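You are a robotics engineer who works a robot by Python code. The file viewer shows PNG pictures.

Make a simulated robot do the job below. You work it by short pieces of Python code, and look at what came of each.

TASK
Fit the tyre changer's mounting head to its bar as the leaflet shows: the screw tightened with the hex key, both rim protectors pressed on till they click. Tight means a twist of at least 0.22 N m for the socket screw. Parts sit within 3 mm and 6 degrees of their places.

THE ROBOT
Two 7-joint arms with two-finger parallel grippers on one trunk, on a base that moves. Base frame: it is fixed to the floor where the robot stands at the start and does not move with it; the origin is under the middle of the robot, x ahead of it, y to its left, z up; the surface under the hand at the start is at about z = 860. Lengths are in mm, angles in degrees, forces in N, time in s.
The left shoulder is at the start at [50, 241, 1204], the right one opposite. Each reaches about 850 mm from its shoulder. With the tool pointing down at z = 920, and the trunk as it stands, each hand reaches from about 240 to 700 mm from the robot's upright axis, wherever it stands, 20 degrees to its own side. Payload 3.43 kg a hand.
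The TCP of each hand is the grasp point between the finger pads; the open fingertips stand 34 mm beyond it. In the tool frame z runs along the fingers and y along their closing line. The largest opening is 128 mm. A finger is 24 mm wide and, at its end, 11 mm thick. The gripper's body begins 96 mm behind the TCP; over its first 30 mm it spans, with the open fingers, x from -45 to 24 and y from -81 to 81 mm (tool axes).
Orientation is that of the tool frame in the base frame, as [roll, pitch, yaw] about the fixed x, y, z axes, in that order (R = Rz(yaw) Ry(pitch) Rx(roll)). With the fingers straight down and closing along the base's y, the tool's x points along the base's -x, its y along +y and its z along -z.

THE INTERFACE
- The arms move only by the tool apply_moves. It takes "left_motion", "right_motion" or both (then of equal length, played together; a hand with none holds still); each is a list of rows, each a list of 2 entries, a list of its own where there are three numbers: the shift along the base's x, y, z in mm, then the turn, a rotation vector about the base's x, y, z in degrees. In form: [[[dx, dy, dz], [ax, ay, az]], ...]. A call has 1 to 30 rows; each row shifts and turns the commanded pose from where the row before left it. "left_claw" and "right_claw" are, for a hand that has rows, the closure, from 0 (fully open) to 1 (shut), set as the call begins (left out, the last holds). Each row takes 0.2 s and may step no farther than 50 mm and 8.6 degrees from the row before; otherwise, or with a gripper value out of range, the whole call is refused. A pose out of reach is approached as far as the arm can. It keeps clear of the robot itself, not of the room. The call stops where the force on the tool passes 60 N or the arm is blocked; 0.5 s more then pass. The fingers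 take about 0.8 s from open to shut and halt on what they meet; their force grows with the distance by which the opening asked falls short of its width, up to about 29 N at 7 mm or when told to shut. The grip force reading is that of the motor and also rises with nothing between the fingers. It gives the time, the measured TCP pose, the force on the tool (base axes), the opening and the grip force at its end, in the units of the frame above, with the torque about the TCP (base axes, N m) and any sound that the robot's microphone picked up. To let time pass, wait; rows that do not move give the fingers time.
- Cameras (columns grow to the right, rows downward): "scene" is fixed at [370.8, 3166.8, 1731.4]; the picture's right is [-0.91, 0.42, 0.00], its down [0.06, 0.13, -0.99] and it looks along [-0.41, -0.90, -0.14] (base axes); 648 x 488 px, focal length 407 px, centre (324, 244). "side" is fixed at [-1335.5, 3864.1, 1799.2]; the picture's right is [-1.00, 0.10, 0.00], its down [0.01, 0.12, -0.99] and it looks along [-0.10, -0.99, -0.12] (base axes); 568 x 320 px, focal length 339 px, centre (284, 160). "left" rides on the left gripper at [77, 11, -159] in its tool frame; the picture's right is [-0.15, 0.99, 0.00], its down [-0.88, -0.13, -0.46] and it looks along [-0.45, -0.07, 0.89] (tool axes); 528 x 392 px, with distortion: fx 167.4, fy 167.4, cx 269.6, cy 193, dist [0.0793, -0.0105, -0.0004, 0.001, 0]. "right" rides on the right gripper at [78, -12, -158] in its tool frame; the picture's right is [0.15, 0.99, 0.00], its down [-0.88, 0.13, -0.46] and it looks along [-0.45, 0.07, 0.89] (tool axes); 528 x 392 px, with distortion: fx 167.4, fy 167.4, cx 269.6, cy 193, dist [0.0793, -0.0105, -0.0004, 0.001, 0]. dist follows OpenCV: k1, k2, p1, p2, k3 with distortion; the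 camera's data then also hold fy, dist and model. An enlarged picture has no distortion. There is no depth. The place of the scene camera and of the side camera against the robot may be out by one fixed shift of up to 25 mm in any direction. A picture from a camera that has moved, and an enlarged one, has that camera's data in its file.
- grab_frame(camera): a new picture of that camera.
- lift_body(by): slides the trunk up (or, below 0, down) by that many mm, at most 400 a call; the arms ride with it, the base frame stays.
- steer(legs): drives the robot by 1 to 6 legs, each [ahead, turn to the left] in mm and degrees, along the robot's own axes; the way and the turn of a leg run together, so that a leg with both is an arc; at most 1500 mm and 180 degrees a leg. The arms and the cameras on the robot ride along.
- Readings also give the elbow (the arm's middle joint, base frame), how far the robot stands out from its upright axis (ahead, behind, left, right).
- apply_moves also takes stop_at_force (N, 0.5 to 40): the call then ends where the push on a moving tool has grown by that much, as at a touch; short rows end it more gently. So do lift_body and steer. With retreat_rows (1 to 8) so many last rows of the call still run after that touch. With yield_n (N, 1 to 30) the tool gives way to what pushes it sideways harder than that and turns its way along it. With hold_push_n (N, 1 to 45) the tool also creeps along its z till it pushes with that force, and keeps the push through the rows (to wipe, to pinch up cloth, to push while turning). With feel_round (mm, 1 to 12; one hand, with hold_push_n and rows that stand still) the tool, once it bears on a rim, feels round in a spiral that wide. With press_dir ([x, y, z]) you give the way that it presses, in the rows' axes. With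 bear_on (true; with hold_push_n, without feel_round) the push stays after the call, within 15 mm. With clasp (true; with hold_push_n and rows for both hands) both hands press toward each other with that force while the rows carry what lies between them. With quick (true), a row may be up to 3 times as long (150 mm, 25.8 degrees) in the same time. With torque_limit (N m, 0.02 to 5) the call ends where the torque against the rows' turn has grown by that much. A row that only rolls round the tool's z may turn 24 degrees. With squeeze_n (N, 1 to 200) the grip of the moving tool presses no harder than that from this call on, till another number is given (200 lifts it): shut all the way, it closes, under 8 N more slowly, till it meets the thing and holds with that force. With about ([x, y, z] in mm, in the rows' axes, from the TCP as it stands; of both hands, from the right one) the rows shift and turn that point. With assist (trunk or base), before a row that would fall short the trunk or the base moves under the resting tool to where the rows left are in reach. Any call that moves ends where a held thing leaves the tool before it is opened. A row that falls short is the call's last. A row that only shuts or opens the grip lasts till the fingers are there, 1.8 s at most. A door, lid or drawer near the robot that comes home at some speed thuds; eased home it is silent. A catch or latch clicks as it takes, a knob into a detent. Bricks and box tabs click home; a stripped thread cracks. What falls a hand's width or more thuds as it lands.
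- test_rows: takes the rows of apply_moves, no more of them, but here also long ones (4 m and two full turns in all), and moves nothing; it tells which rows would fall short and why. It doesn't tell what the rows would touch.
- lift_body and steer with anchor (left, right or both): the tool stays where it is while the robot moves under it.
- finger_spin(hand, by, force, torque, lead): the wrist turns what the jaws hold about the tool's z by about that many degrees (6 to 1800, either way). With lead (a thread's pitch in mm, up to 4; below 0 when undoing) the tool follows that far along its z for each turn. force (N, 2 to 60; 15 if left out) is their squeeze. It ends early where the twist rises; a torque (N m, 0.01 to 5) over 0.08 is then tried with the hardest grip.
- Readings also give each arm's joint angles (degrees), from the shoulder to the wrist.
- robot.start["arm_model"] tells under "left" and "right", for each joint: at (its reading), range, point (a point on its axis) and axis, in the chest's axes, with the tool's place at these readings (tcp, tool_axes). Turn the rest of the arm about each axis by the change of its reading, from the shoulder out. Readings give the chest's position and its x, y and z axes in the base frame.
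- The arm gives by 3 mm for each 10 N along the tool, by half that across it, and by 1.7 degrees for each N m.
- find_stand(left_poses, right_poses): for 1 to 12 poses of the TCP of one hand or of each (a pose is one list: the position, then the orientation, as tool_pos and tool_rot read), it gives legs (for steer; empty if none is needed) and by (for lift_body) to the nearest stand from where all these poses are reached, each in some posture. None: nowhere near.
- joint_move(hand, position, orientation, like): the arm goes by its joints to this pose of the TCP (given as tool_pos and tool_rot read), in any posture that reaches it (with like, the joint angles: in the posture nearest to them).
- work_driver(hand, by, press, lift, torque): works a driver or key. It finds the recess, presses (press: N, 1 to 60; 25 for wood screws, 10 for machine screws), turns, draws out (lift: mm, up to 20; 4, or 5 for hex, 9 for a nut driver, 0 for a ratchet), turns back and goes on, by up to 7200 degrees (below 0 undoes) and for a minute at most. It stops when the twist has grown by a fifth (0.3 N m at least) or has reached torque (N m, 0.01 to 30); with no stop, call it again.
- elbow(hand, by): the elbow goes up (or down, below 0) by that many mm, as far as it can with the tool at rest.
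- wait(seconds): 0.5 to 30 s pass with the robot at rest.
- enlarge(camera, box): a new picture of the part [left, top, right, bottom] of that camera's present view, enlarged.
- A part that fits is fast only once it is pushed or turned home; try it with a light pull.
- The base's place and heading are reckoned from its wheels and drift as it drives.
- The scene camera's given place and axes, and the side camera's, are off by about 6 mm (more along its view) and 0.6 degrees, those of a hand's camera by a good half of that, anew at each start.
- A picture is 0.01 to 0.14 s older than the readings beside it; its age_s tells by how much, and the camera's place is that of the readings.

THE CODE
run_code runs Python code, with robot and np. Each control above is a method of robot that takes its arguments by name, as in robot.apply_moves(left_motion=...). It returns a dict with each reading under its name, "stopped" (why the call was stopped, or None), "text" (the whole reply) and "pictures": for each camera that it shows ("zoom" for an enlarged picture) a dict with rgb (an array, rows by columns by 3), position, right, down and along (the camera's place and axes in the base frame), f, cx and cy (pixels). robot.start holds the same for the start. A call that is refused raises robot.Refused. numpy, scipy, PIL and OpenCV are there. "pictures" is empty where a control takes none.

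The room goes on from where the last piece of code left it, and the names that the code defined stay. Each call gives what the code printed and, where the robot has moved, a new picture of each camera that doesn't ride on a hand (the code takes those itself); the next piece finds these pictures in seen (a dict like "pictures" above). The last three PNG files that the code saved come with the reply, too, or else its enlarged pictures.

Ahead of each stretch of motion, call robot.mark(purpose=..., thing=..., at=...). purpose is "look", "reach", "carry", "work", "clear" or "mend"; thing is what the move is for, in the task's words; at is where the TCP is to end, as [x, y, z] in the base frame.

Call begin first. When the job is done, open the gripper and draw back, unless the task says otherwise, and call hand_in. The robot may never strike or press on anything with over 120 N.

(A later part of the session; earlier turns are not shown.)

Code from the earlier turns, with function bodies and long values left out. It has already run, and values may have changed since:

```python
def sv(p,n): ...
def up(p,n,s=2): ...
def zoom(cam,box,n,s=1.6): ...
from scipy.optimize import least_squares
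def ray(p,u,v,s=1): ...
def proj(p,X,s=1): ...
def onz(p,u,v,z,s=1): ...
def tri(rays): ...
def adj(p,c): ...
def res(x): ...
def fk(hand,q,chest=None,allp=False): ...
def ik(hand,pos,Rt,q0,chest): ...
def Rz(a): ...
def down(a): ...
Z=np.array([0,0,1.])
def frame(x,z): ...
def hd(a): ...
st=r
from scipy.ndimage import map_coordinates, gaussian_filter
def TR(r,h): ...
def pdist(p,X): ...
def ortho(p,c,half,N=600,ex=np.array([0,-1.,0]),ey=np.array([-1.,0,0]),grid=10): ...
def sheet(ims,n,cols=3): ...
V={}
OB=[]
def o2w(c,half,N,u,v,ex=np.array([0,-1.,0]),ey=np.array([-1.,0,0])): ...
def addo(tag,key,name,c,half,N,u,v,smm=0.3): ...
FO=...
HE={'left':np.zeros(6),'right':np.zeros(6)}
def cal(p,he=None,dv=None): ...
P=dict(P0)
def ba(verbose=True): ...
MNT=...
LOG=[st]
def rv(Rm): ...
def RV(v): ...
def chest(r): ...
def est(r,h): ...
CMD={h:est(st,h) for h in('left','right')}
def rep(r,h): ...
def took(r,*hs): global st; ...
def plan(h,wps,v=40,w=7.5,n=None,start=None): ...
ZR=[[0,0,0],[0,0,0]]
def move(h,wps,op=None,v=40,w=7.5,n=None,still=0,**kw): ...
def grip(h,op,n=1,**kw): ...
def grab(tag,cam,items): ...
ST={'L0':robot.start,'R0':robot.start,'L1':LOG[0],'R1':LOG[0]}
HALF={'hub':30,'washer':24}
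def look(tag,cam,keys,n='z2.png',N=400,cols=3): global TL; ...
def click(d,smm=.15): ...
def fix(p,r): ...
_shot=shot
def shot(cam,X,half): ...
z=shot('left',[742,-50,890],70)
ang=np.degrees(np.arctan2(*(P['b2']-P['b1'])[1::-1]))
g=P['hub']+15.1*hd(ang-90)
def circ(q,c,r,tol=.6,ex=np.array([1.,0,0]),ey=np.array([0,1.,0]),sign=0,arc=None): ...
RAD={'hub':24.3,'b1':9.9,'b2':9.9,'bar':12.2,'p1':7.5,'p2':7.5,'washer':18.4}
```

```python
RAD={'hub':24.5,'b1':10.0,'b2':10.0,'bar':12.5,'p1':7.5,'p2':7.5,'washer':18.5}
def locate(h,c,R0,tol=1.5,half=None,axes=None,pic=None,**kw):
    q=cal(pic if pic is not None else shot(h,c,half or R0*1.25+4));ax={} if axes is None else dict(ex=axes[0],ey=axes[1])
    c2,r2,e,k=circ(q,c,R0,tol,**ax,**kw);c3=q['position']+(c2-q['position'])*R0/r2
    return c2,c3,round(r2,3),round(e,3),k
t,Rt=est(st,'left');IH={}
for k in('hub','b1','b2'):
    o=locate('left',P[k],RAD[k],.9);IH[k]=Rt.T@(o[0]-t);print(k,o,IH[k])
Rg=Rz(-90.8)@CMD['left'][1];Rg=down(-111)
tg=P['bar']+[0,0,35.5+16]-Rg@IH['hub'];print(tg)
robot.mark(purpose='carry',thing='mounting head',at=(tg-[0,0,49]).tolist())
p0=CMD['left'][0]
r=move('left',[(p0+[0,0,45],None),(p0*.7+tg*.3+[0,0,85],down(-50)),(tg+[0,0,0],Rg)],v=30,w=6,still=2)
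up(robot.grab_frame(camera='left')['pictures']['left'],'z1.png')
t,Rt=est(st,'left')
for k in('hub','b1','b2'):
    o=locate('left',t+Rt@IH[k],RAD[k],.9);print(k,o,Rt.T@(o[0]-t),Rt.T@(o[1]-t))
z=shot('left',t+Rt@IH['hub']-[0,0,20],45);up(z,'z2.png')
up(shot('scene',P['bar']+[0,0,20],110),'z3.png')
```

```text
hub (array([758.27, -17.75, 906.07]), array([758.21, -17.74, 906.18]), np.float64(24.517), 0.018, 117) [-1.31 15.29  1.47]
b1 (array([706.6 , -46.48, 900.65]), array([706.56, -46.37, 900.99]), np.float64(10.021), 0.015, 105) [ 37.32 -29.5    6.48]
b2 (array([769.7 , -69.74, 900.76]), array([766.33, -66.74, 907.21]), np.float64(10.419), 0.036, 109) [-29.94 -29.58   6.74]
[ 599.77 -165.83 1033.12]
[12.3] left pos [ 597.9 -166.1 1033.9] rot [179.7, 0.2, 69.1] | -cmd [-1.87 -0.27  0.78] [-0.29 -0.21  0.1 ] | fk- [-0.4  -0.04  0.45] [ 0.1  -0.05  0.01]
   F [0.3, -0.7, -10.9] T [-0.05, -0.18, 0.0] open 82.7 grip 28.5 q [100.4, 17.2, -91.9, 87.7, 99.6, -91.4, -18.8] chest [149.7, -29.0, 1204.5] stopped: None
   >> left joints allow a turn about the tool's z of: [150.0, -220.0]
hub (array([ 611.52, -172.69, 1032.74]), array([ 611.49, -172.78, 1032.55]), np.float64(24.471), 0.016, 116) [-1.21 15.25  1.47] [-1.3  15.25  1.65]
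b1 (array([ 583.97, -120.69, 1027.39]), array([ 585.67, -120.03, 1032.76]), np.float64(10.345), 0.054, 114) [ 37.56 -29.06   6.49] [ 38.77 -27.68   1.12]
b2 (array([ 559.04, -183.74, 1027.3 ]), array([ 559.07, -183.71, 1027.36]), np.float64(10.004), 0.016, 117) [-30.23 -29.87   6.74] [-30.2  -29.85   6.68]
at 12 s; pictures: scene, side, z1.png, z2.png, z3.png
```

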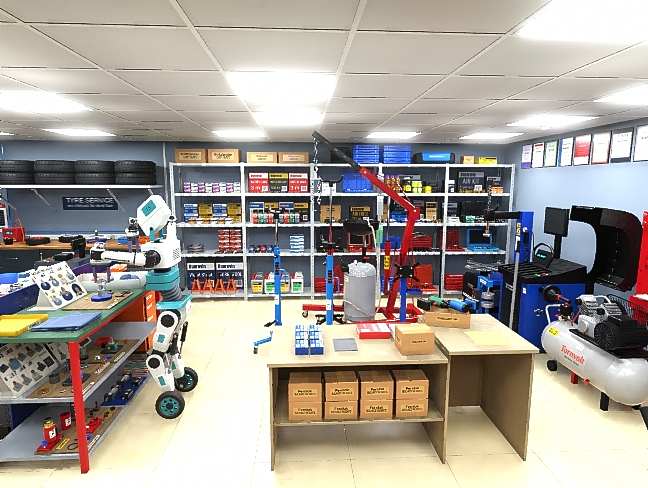

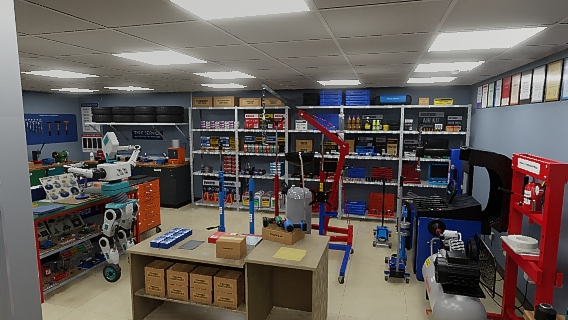

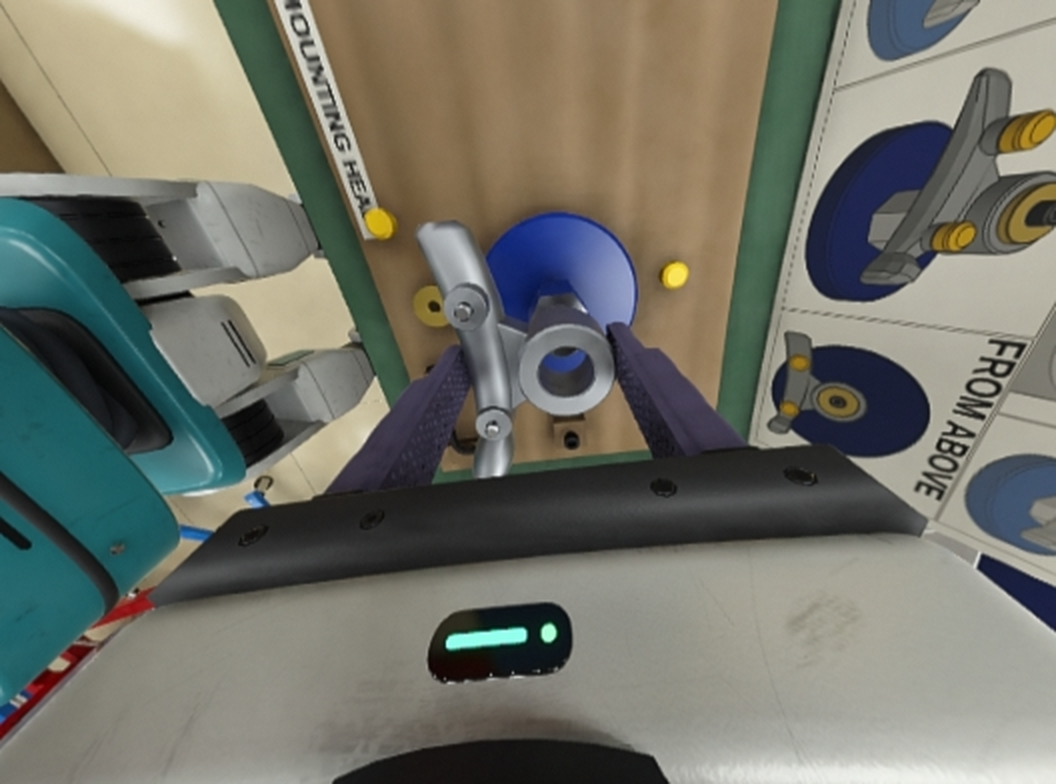

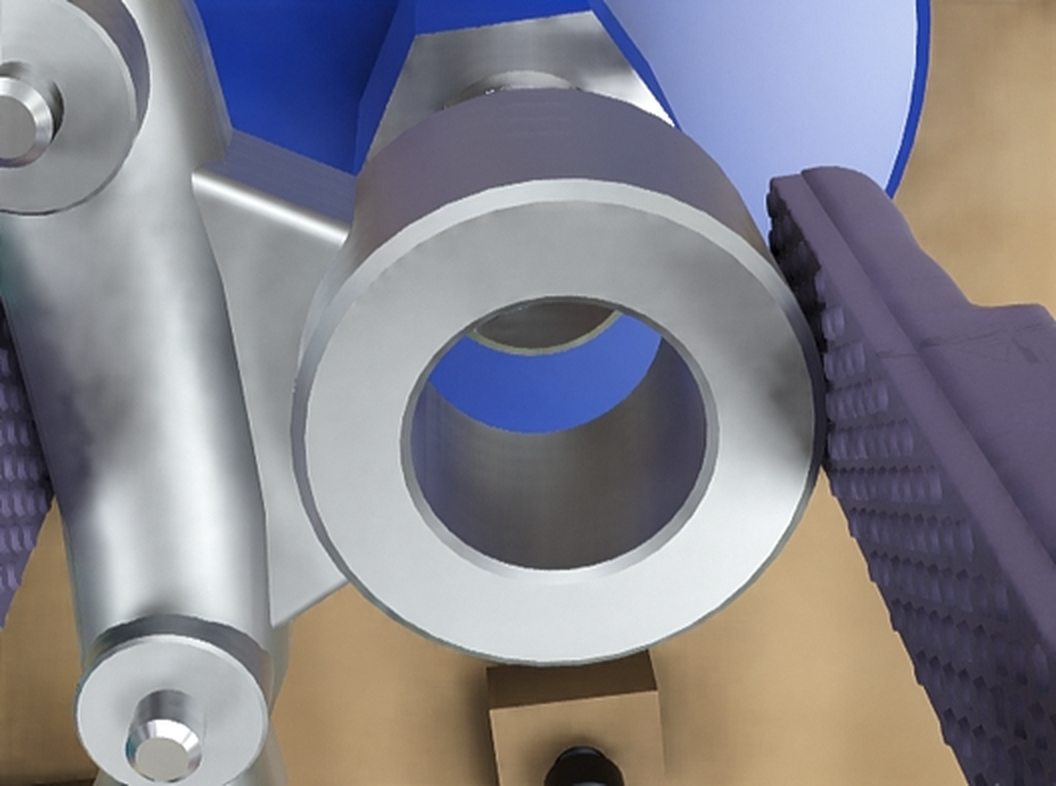

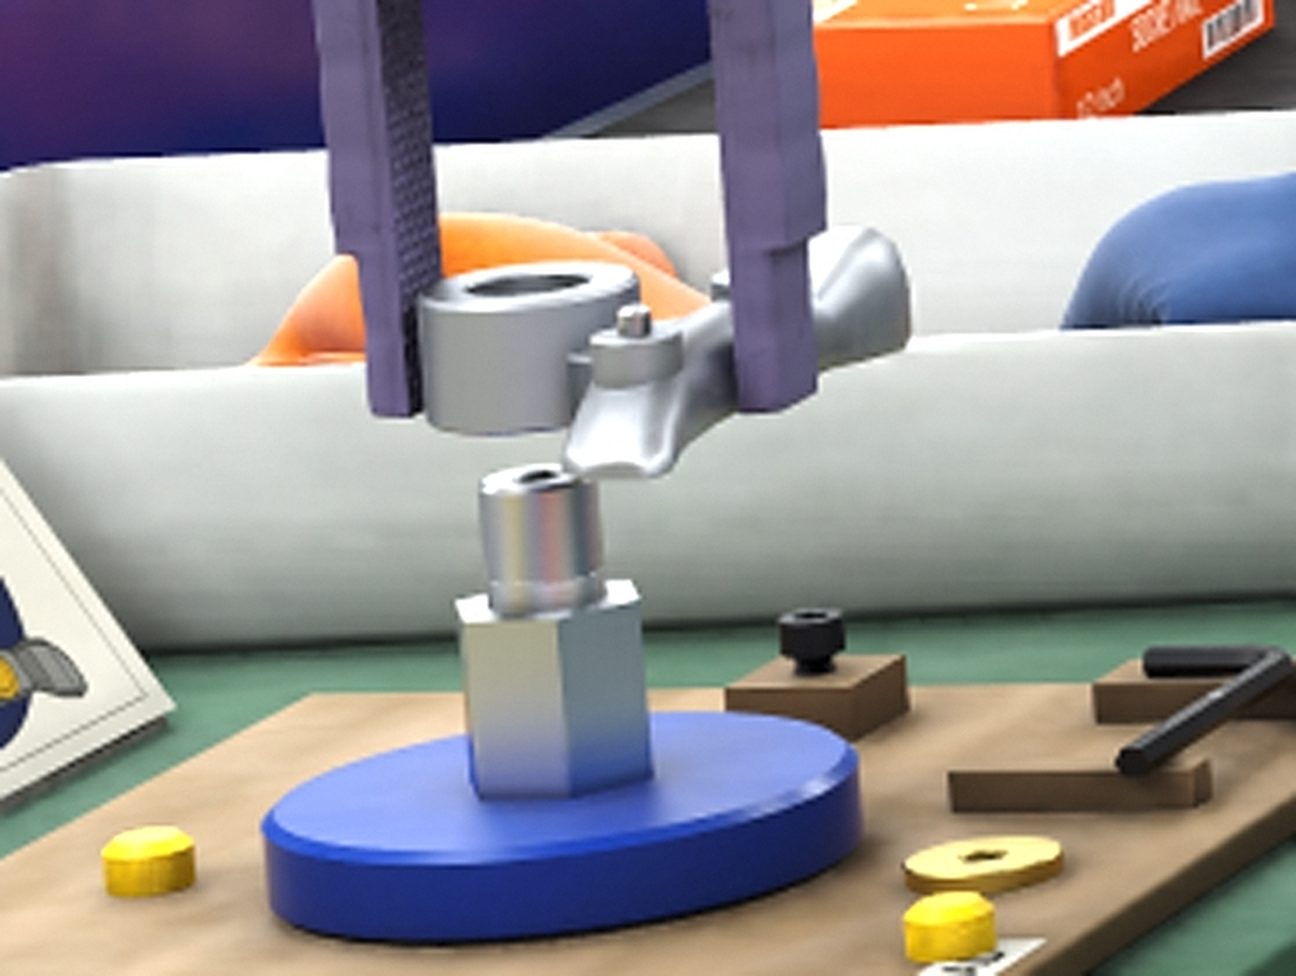

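```python
def coarse(q,c,R0,rng=3.5,ex=np.array([1.,0,0]),ey=np.array([0,1.,0]),sc=(.985,1,1.015)):
    res_=.1;half=R0*1.03+rng+1;N=int(2*half/res_);half=N*res_/2
    im=np.array(ortho(q,c,half,N,ex,ey,0)).astype(float);im=gaussian_filter(im,(1,1,0));gy,gx=np.gradient(im,axis=(0,1))
    th=np.radians(np.arange(0,360,5));cs,sn=np.cos(th),np.sin(th);d=np.arange(-rng,rng+.01,.1);best=(-1,)
    mag=np.sqrt((gx**2+gy**2).sum(2))
    for s in sc:
        u=np.round((d[None,:,None]+0*d[:,None,None]+R0*s*cs+half)/res_-.5).astype(int);v=np.round((d[:,None,None]+0*d[None,:,None]+R0*s*sn+half)/res_-.5).astype(int)
        rad=np.linalg.norm(gx[v,u]*cs[:,None]+gy[v,u]*sn[:,None],axis=-1);S=(np.sqrt(rad)*(rad/(mag[v,u]+.3))**6).sum(2)
        i,j=np.unravel_index(S.argmax(),S.shape)
        if S[i,j]>best[0]:best=(S[i,j],np.asarray(c)+d[j]*ex+d[i]*ey,R0*s)
    return best[1:]
def locate(h,c,R0,rng=3,pic=None,axes=None,**kw):
    q=cal(pic if pic is not None else shot(h,c,R0*1.25+5));ax={} if axes is None else dict(ex=axes[0],ey=axes[1])
    c1,r1=coarse(q,c,R0,rng,**ax);c2,r2,e,k=circ(q,c1,r1,.35,**ax,**kw);c3=q['position']+(c2-q['position'])*R0/r2
    return c2,c3,round(float(r2),3),round(e,3),k
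def auto(tag,keys):
    for k in keys:
        p=V[tag,k];o=locate(None,P[k],RAD[k],pic=p);print(tag,k,o[0]-P[k],o[1]-P[k],o[2:])
        OB[:]=[x for x in OB if not(x[0]==tag and x[2]==k)]
        OB.append((tag,p,k,proj(cal(p),o[0]),max(.4,.0005*p['f'])))
for tag in('L1','R1'):auto(tag,['hub','bar','washer','p1','p2'])
look('L4','left',['washer','p1','p2','screw','A','B','C','D'])
auto('L4',['washer','p1','p2'])
```

```text
L1 hub [2.5  1.62 0.  ] [1.93 1.55 0.92] (24.546, 0.036, 87)
L1 bar [ 0.07 -0.57  0.  ] [-0.86  0.12  2.4 ] (12.573, 0.018, 114)
L1 washer [-0.08 -0.47  0.  ] [-0.19 -0.33  1.  ] (18.536, 0.025, 120)
L1 p1 [-0.07 -0.53  0.  ] [-0.21 -0.54  1.13] (7.517, 0.018, 120)
L1 p2 [ 0.19 -0.66  0.  ] [-2.42  0.84  5.1 ] (7.576, 0.024, 120)
R1 hub [-1.96 -0.53  0.  ] [-0.33  1.05 -1.58] (24.413, 0.028, 109)
R1 bar [0.33 0.86 0.  ] [-1.   -0.37  1.56] (12.553, 0.018, 115)
R1 washer [0.14 0.86 0.  ] [-0.05  0.56  0.42] (18.516, 0.019, 119)
R1 p1 [0.01 0.5  0.  ] [-0.23  0.06  0.5 ] (7.508, 0.023, 110)
R1 p2 [0.46 0.81 0.  ] [-0.51  0.2   1.08] (7.518, 0.03, 94)
['washer', 'p1', 'p2', 'screw', 'A', 'C']
cam in tool [  77.52   13.38 -157.3 ] [ 0.05  0.1  -0.17]
L4 washer [-0.32  0.49  0.  ] [1.81 0.88 5.42] (18.828, 0.041, 72)
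L4 p1 [-0.17  0.31  0.  ] [-0.06  0.26  0.29] (7.507, 0.015, 108)
L4 p2 [-0.11 -0.24  0.  ] [-0.5   0.27  1.5 ] (7.537, 0.01, 120)
at 12 s; pictures: z2.png, z1.png
```

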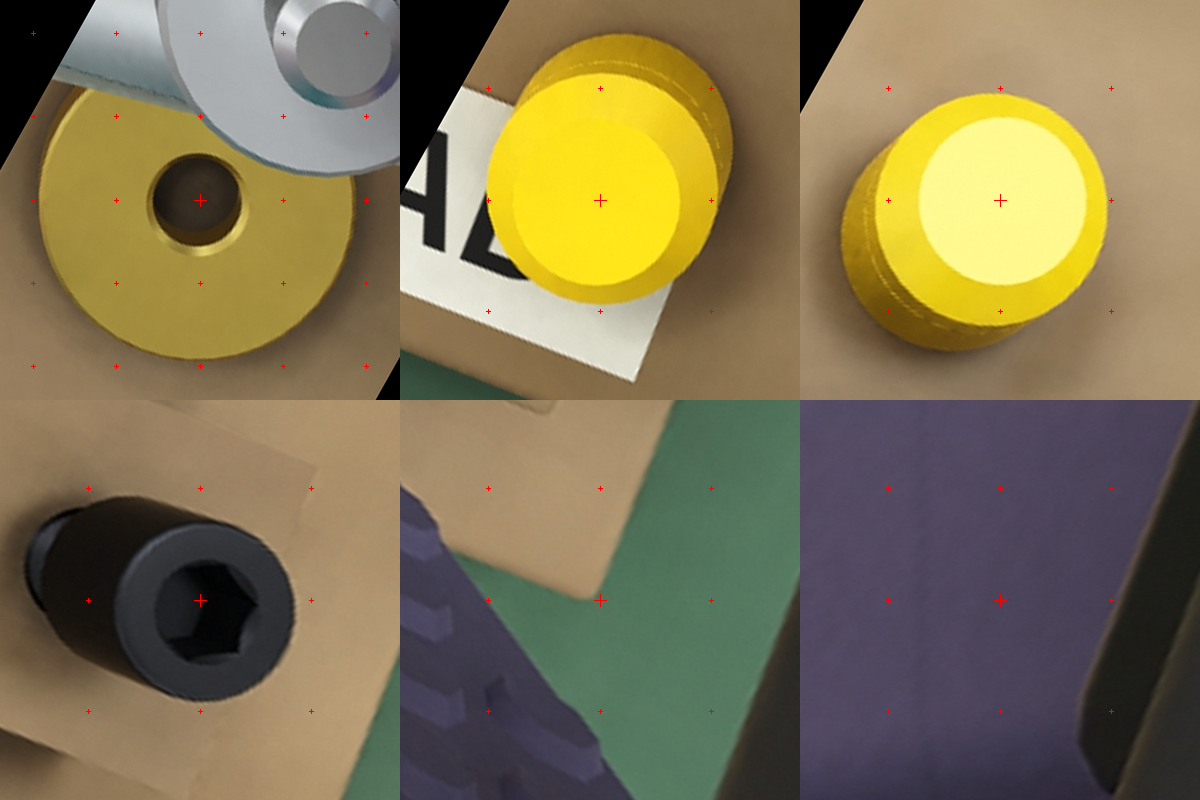

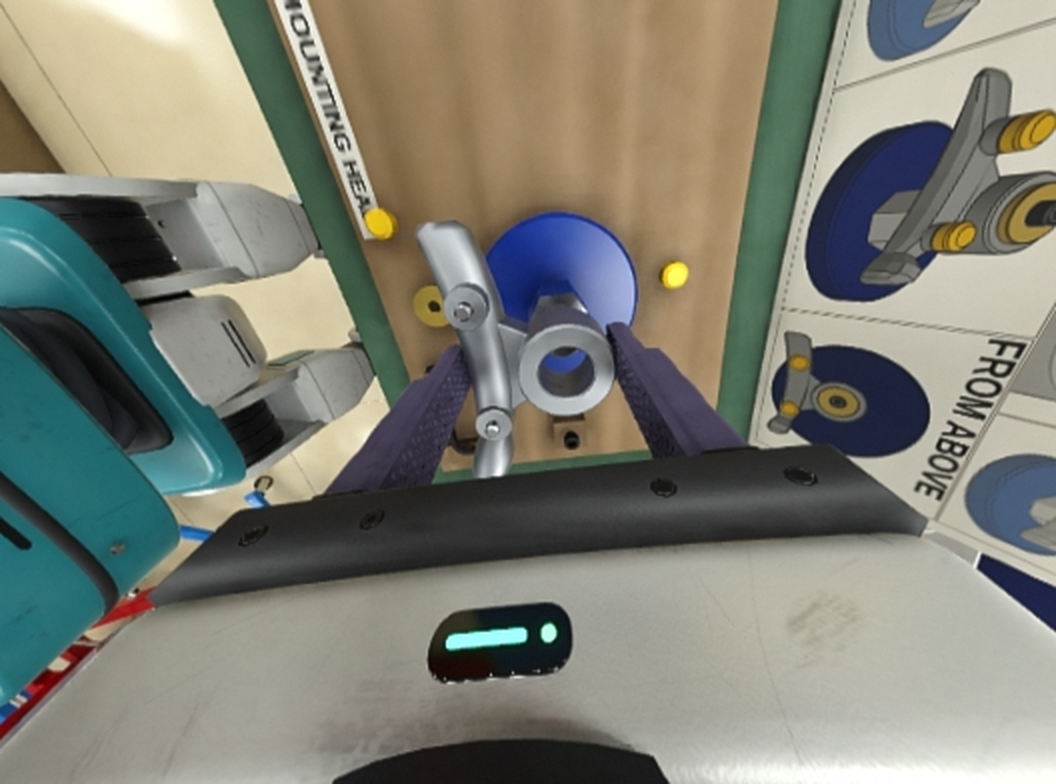

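```python
click({'screw':(207,612),'A':(597,603)},.25)
for o in OB:fix(o[1],ST[o[0]])
ba()
Rgrasp=est(LOG[3],'left')[1];axis_t=Rgrasp.T@Z
t,Rt=est(st,'left');o=locate('left',t+Rt@IH['hub'],24.5);IH['hub']=Rt.T@(o[1]-t);print(IH['hub'],Rt@axis_t)
def align(a,b):
    c=np.cross(a,b);return RV(c/max(np.linalg.norm(c),1e-12)*np.degrees(np.arctan2(np.linalg.norm(c),a@b)))
CMD['left']=(t,Rt);Rg=align(Rt@axis_t,Z)@Rt
print('head dir',np.degrees(np.arctan2(*(Rg@(IH['b2']-IH['b1']))[1::-1]))-90)
tg=P['bar']+[0,0,35.5]-Rg@IH['hub']
r=move('left',[(tg+[0,0,6],Rg),(tg+[0,0,-38],Rg)],v=4,stop_at_force=12)
t,Rt=est(st,'left');print(t+Rt@IH['hub'],locate('left',t+Rt@IH['hub'],24.5))
up(shot('left',t+Rt@IH['hub']-[0,0,10],45),'z2.png');up(shot('scene',P['bar'],110),'z3.png')
```

```text
cost 26.3 {'left': array([-3.16,  1.37,  4.43,  0.09, -0.12, -0.15]), 'right': array([ 0.96,  4.01, -5.42,  0.05, -0.  ,  0.19])} [-0.28  0.37  0.02] [-1.07  1.26 -0.38]
A [ 395.83 -290.82  871.08] [0.44 0.46 1.07]
B [548.56  99.46 871.18] [0.53 0.55 1.08]
C [ 692.69 -406.27  871.26] [0.5  0.52 1.07]
D [845.21 -16.56 871.14] [0.62 0.43 1.11]
b1 [706.63 -46.   901.19] [0.3  0.3  1.07]
b2 [770.12 -69.39 901.29] [0.39 0.34 1.08]
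bar [ 613.46 -172.29  980.75] [0.28 0.3  0.94]
dot [ 457.47 -219.12  893.41] [0.88 0.83 1.79]
hub [758.08 -17.18 906.78] [0.41 0.31 1.11]
lab [550.21  88.95 872.23] [0.43 0.53 1.16]
p1 [517.81 -49.72 885.93] [0.29 0.33 0.95]
p2 [ 713.48 -203.87  885.66] [0.29 0.34 1.02]
screw [ 560.67 -307.17  903.66] [0.34 0.32 0.98]
washer [ 512.88 -123.28  877.59] [0.28 0.31 0.95]
[]
[-1.1  15.34  1.18] [-0. -0.  1.]
head dir -200.96565333702364
[16.2] left pos [ 599.9 -165.8  981.6] rot [179.9, 0.3, 68.9] | -cmd [ 0.38 -0.02  2.24] [ 0.06  0.13 -0.21] | fk- [-0.33 -1.12  1.05] [-0.07  0.06 -0.03]
   F [-2.1, 4.9, 0.3] T [0.09, -0.01, 0.05] open 82.7 grip 29.0 q [95.7, 17.4, -95.0, 88.3, 95.6, -86.5, -19.0] chest [149.6, -28.4, 1204.7] stopped: None
   >> left joints allow a turn about the tool's z of: [150.0, -190.0]
[ 613.65 -172.93  980.98] (array([ 613.61, -172.94,  980.98]), array([ 613.62, -172.9 ,  981.05]), 24.511, 0.015, 117)
at 16 s; pictures: scene, side, z2.png, z3.png
```

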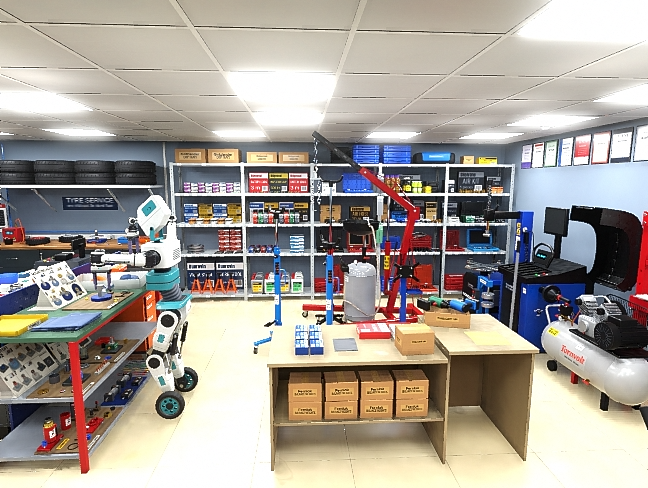

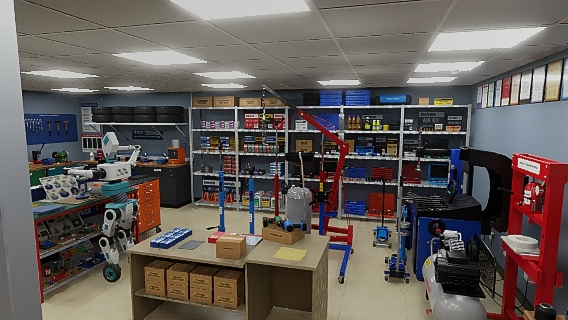

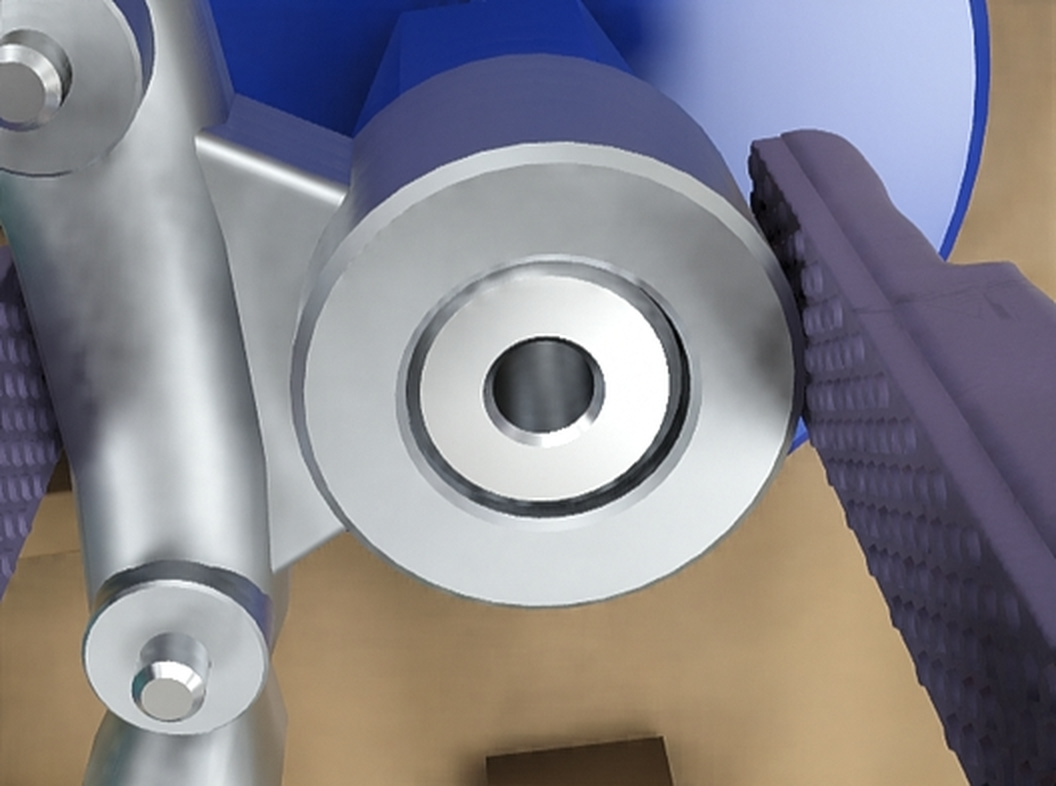

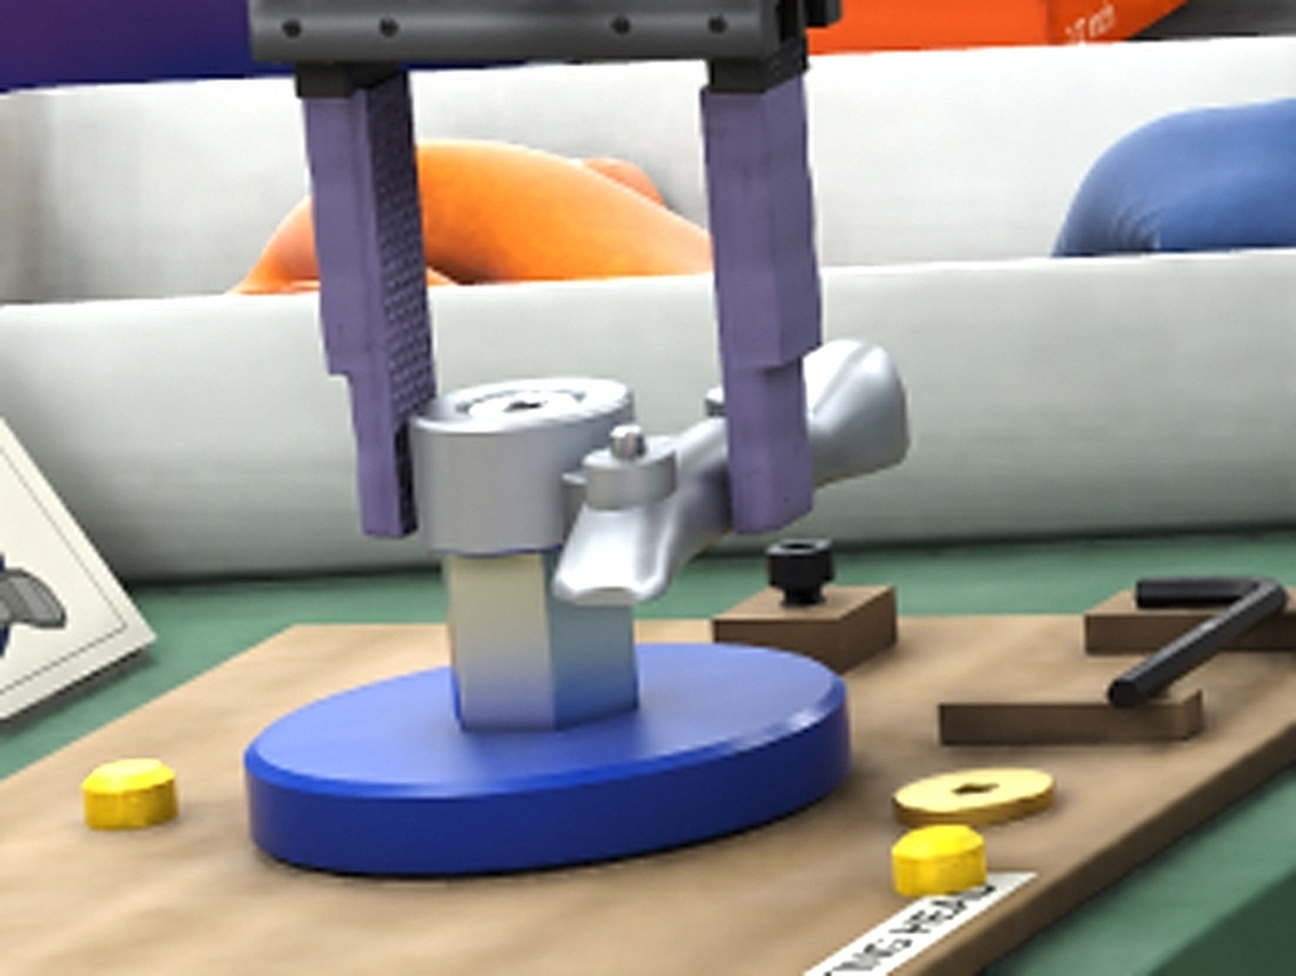

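```python
print(locate('left',P['bar'],12.5))
robot.mark(purpose='work',thing='mounting head',at=(CMD['left'][0]).tolist())
r=move('left',[(CMD['left'][0]+[-.2,.5,-3.5],None)],v=2,still=2)
t,Rt=est(st,'left');print(locate('left',t+Rt@IH['hub'],24.5,rng=1));print(locate('left',P['bar'],12.5,rng=1))
```

```text
(array([ 613.51, -172.15,  980.75]), array([ 613.41, -172.44,  980.11]), 12.449, 0.009, 116)
[17.3] left pos [ 599.9 -165.8  981.6] rot [179.9, 0.4, 68.9] | -cmd [ 0.58 -0.52  5.74] [-0.03  0.16 -0.21] | fk- [ 0.04 -1.01  1.64] [-0.08 -0.06 -0.05]
   F [-0.1, 2.0, 6.1] T [0.18, -0.11, 0.05] open 82.7 grip 28.8 q [95.7, 17.5, -94.9, 88.4, 95.5, -86.5, -19.0] chest [149.2, -28.4, 1204.7] stopped: None
   >> left joints allow a turn about the tool's z of: [150.0, -190.0]
(array([ 613.8 , -172.9 ,  981.29]), array([ 613.82, -172.84,  981.41]), 24.519, 0.016, 117)
(array([ 613.69, -172.27,  980.75]), array([ 613.63, -172.41,  980.43]), 12.474, 0.009, 117)
at 17 s; pictures: scene, side, 171_zoom.png, 174_zoom.png, 176_zoom.png
```

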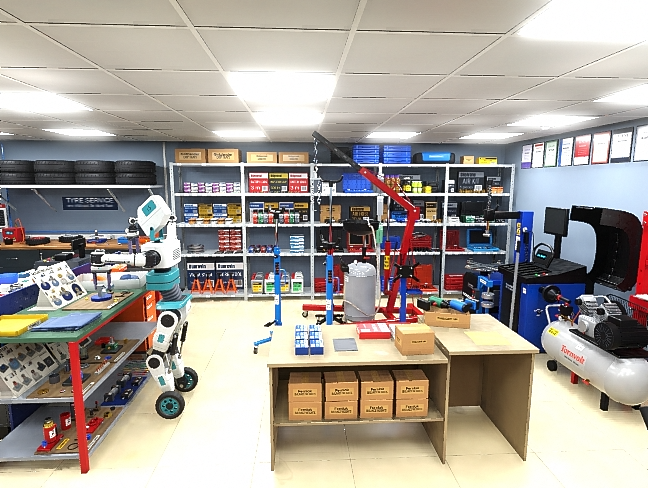

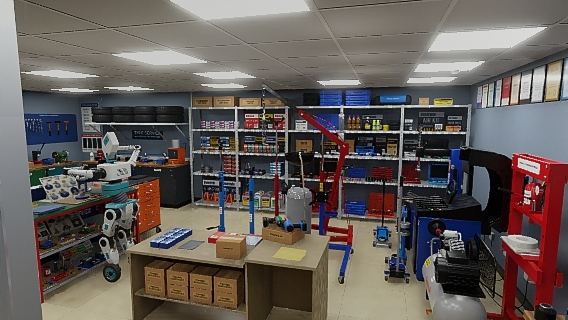

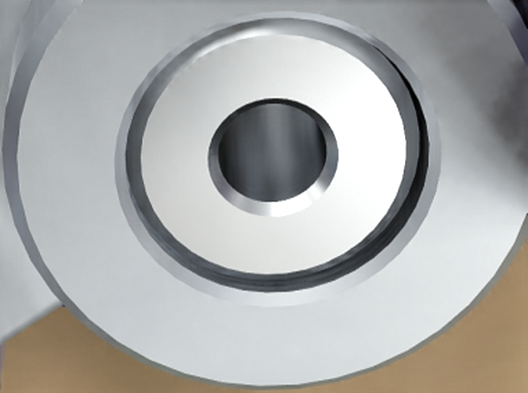

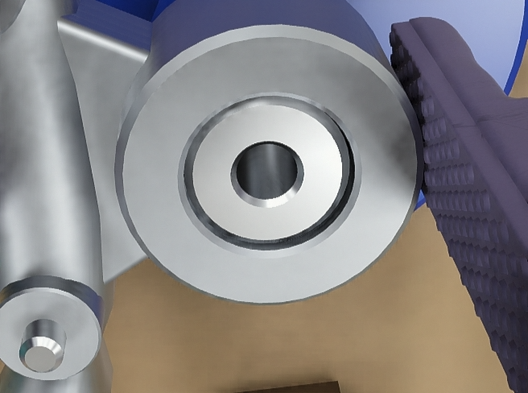

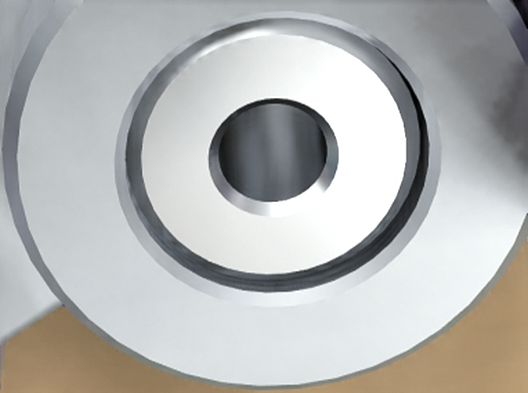

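```python
t,Rt=est(st,'left')
for k,k2 in(('hub','H'),('b1','B1'),('b2','B2')):P[k2]=t+Rt@IH[k];RAD[k2]=RAD[k]
HALF['H']=30
robot.mark(purpose='clear',thing='mounting head',at=(t+[0,0,55]).tolist())
r=move('left',[(CMD['left'][0]+[0,0,4],None)],op=100,still=2)
CMD['left']=est(st,'left');p0=CMD['left'][0];w_=P['washer']
robot.mark(purpose='reach',thing='washer',at=[w_[0],w_[1],906.3])
r=move('left',[(p0+[0,0,58],None),([w_[0]+20,w_[1]-8,1040],down(-45)),([w_[0],w_[1],985],down(-21)),([w_[0],w_[1],935],down(-21))],v=30)
look('L5','left',['washer','p1','B1','B2','dot','screw'])
auto('L5',['washer','p1'])
```

```text
[18.5] left pos [ 598.7 -165.7  979.2] rot [179.9, 0.4, 68.9] | -cmd [-0.62 -0.42 -0.66] [-0.03  0.16 -0.21] | fk- [ 0.42 -0.47 -0.  ] [-0.06 -0.16 -0.04]
   F [0.5, 0.3, 0.2] T [0.0, 0.0, -0.01] open 99.5 grip 0.1 q [95.4, 17.6, -95.2, 88.8, 95.1, -86.1, -18.7] chest [149.7, -28.8, 1204.6] stopped: None
   >> left joints allow a turn about the tool's z of: [150.0, -190.0]
[23.0] left pos [ 513.  -122.   933.6] rot [-179.9, 0.0, 159.1] | -cmd [ 0.12  1.28 -1.4 ] [-0.09  0.04  0.1 ] | fk- [ 0.68  0.14 -0.01] [ 0.1  -0.01  0.02]
   F [0.6, -0.1, 0.8] T [0.02, -0.04, 0.02] open 99.5 grip 0.1 q [98.4, 21.7, -105.5, 111.1, 93.0, -75.7, 88.7] chest [149.7, -28.8, 1205.2] stopped: None
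   >> left joints allow a turn about the tool's z of: [260.0, -80.0]
['washer', 'p1', 'B1', 'B2', 'dot', 'screw']
cam in tool [  77.26   13.33 -157.8 ] [-0.08  0.03  0.03]
L5 washer [-0.35 -0.42  0.  ] [-0.44 -0.36  0.3 ] (18.526, 0.017, 120)
L5 p1 [-0.45 -0.33  0.  ] [-0.36 -0.29 -0.25] (7.491, 0.009, 120)
at 23 s; pictures: scene, side, z2.png, z1.png
```

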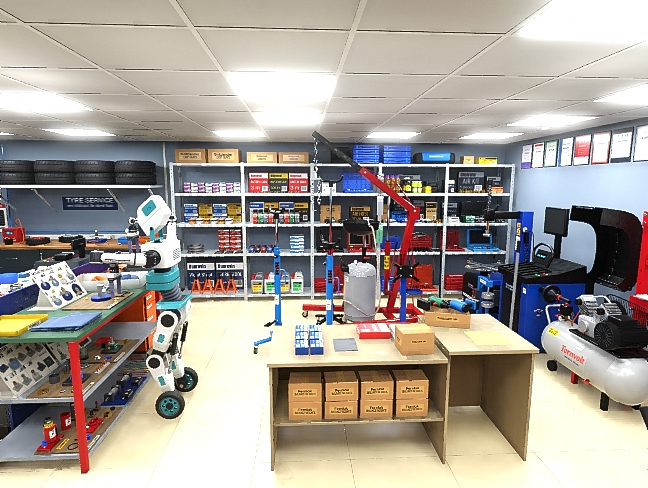

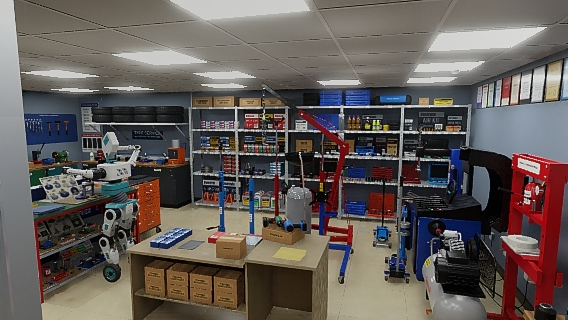

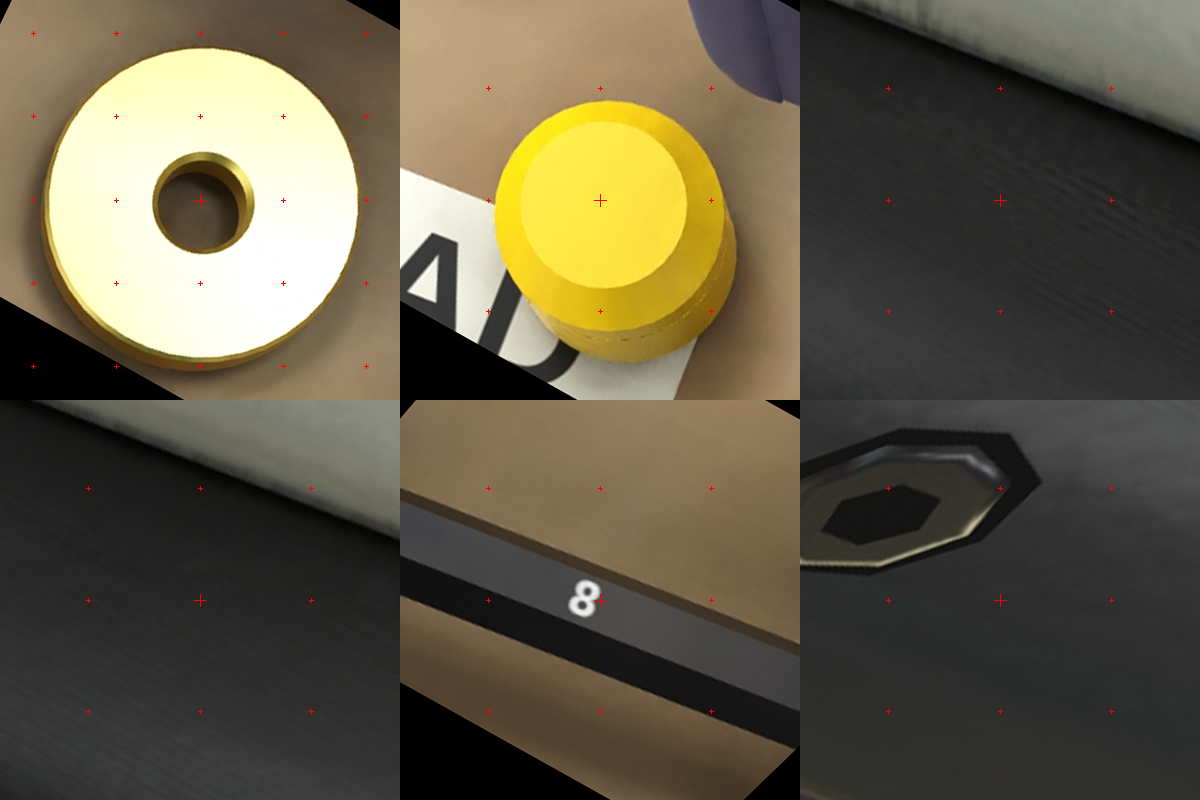

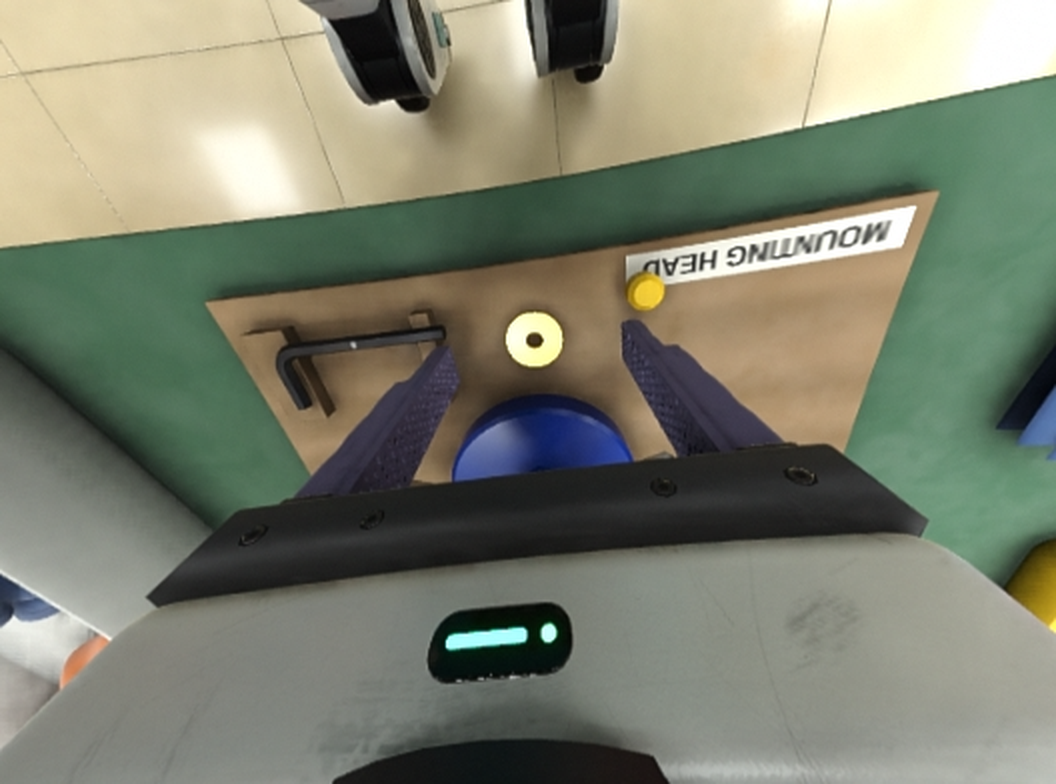

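```python
click({'dot':(585,598)},.2)
grab('L5','left',{'key':(P['dot']+[8,0,0],62),'kshort':([476,-281,889],18),'klong':([478,-168,889],18),'A':(P['A'],20),'B':(P['B'],20)})
ba(False);print(P['dot'],P['washer'],HE)
w_=locate('left',P['washer'],18.5)[0];CMD['left']=est(st,'left')
rows,end=plan('left',[([w_[0],w_[1],906.2],down(-21))],v=8)
r=robot.apply_moves(left_motion=[ZR]+rows,left_claw=1-54/128,stop_at_force=5);CMD['left']=end;took(r,'left')
up(shot('scene',P['washer']+[0,0,10],70),'z3.png')
t,Rt=est(st,'left');o=locate('left',P['washer'],18.5);print(o,Rt.T@(o[1]-t))
up(shot('left',P['washer'],40),'z2.png')
sheet([ortho(cal(fix(V[tg_,'key'],ST[tg_])),P['dot'],65,650,-hd(69),-hd(-21)) for tg_ in('L5','R1')],'z1.png')
```

```text
[ 457.94 -218.92  891.53] [ 512.82 -123.48  877.43] {'left': array([-3.24,  1.37,  4.57,  0.08, -0.12, -0.16]), 'right': array([ 0.92,  4.07, -5.31,  0.07, -0.  ,  0.19])}
[25.7] left pos [ 513.1 -123.6  906.1] rot [-179.9, 0.0, 159.1] | -cmd [ 0.55  0.17 -0.1 ] [-0.09  0.04  0.1 ] | fk- [ 0.55 -0.81  1.14] [ 0.04 -0.06 -0.  ]
   F [-0.1, -0.1, 0.4] T [-0.01, -0.02, 0.0] open 54.4 grip 0.0 q [95.5, 20.7, -107.4, 109.9, 89.6, -73.7, 89.2] chest [149.7, -28.8, 1205.1] stopped: None
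   >> left joints allow a turn about the tool's z of: [260.0, -80.0]
(array([ 513.15, -123.23,  877.43]), array([ 513.2 , -123.26,  877.29]), 18.486, 0.016, 119) [ 0.45  0.67 29.38]
at 26 s; pictures: scene, side, z3.png, z2.png, z1.png
```

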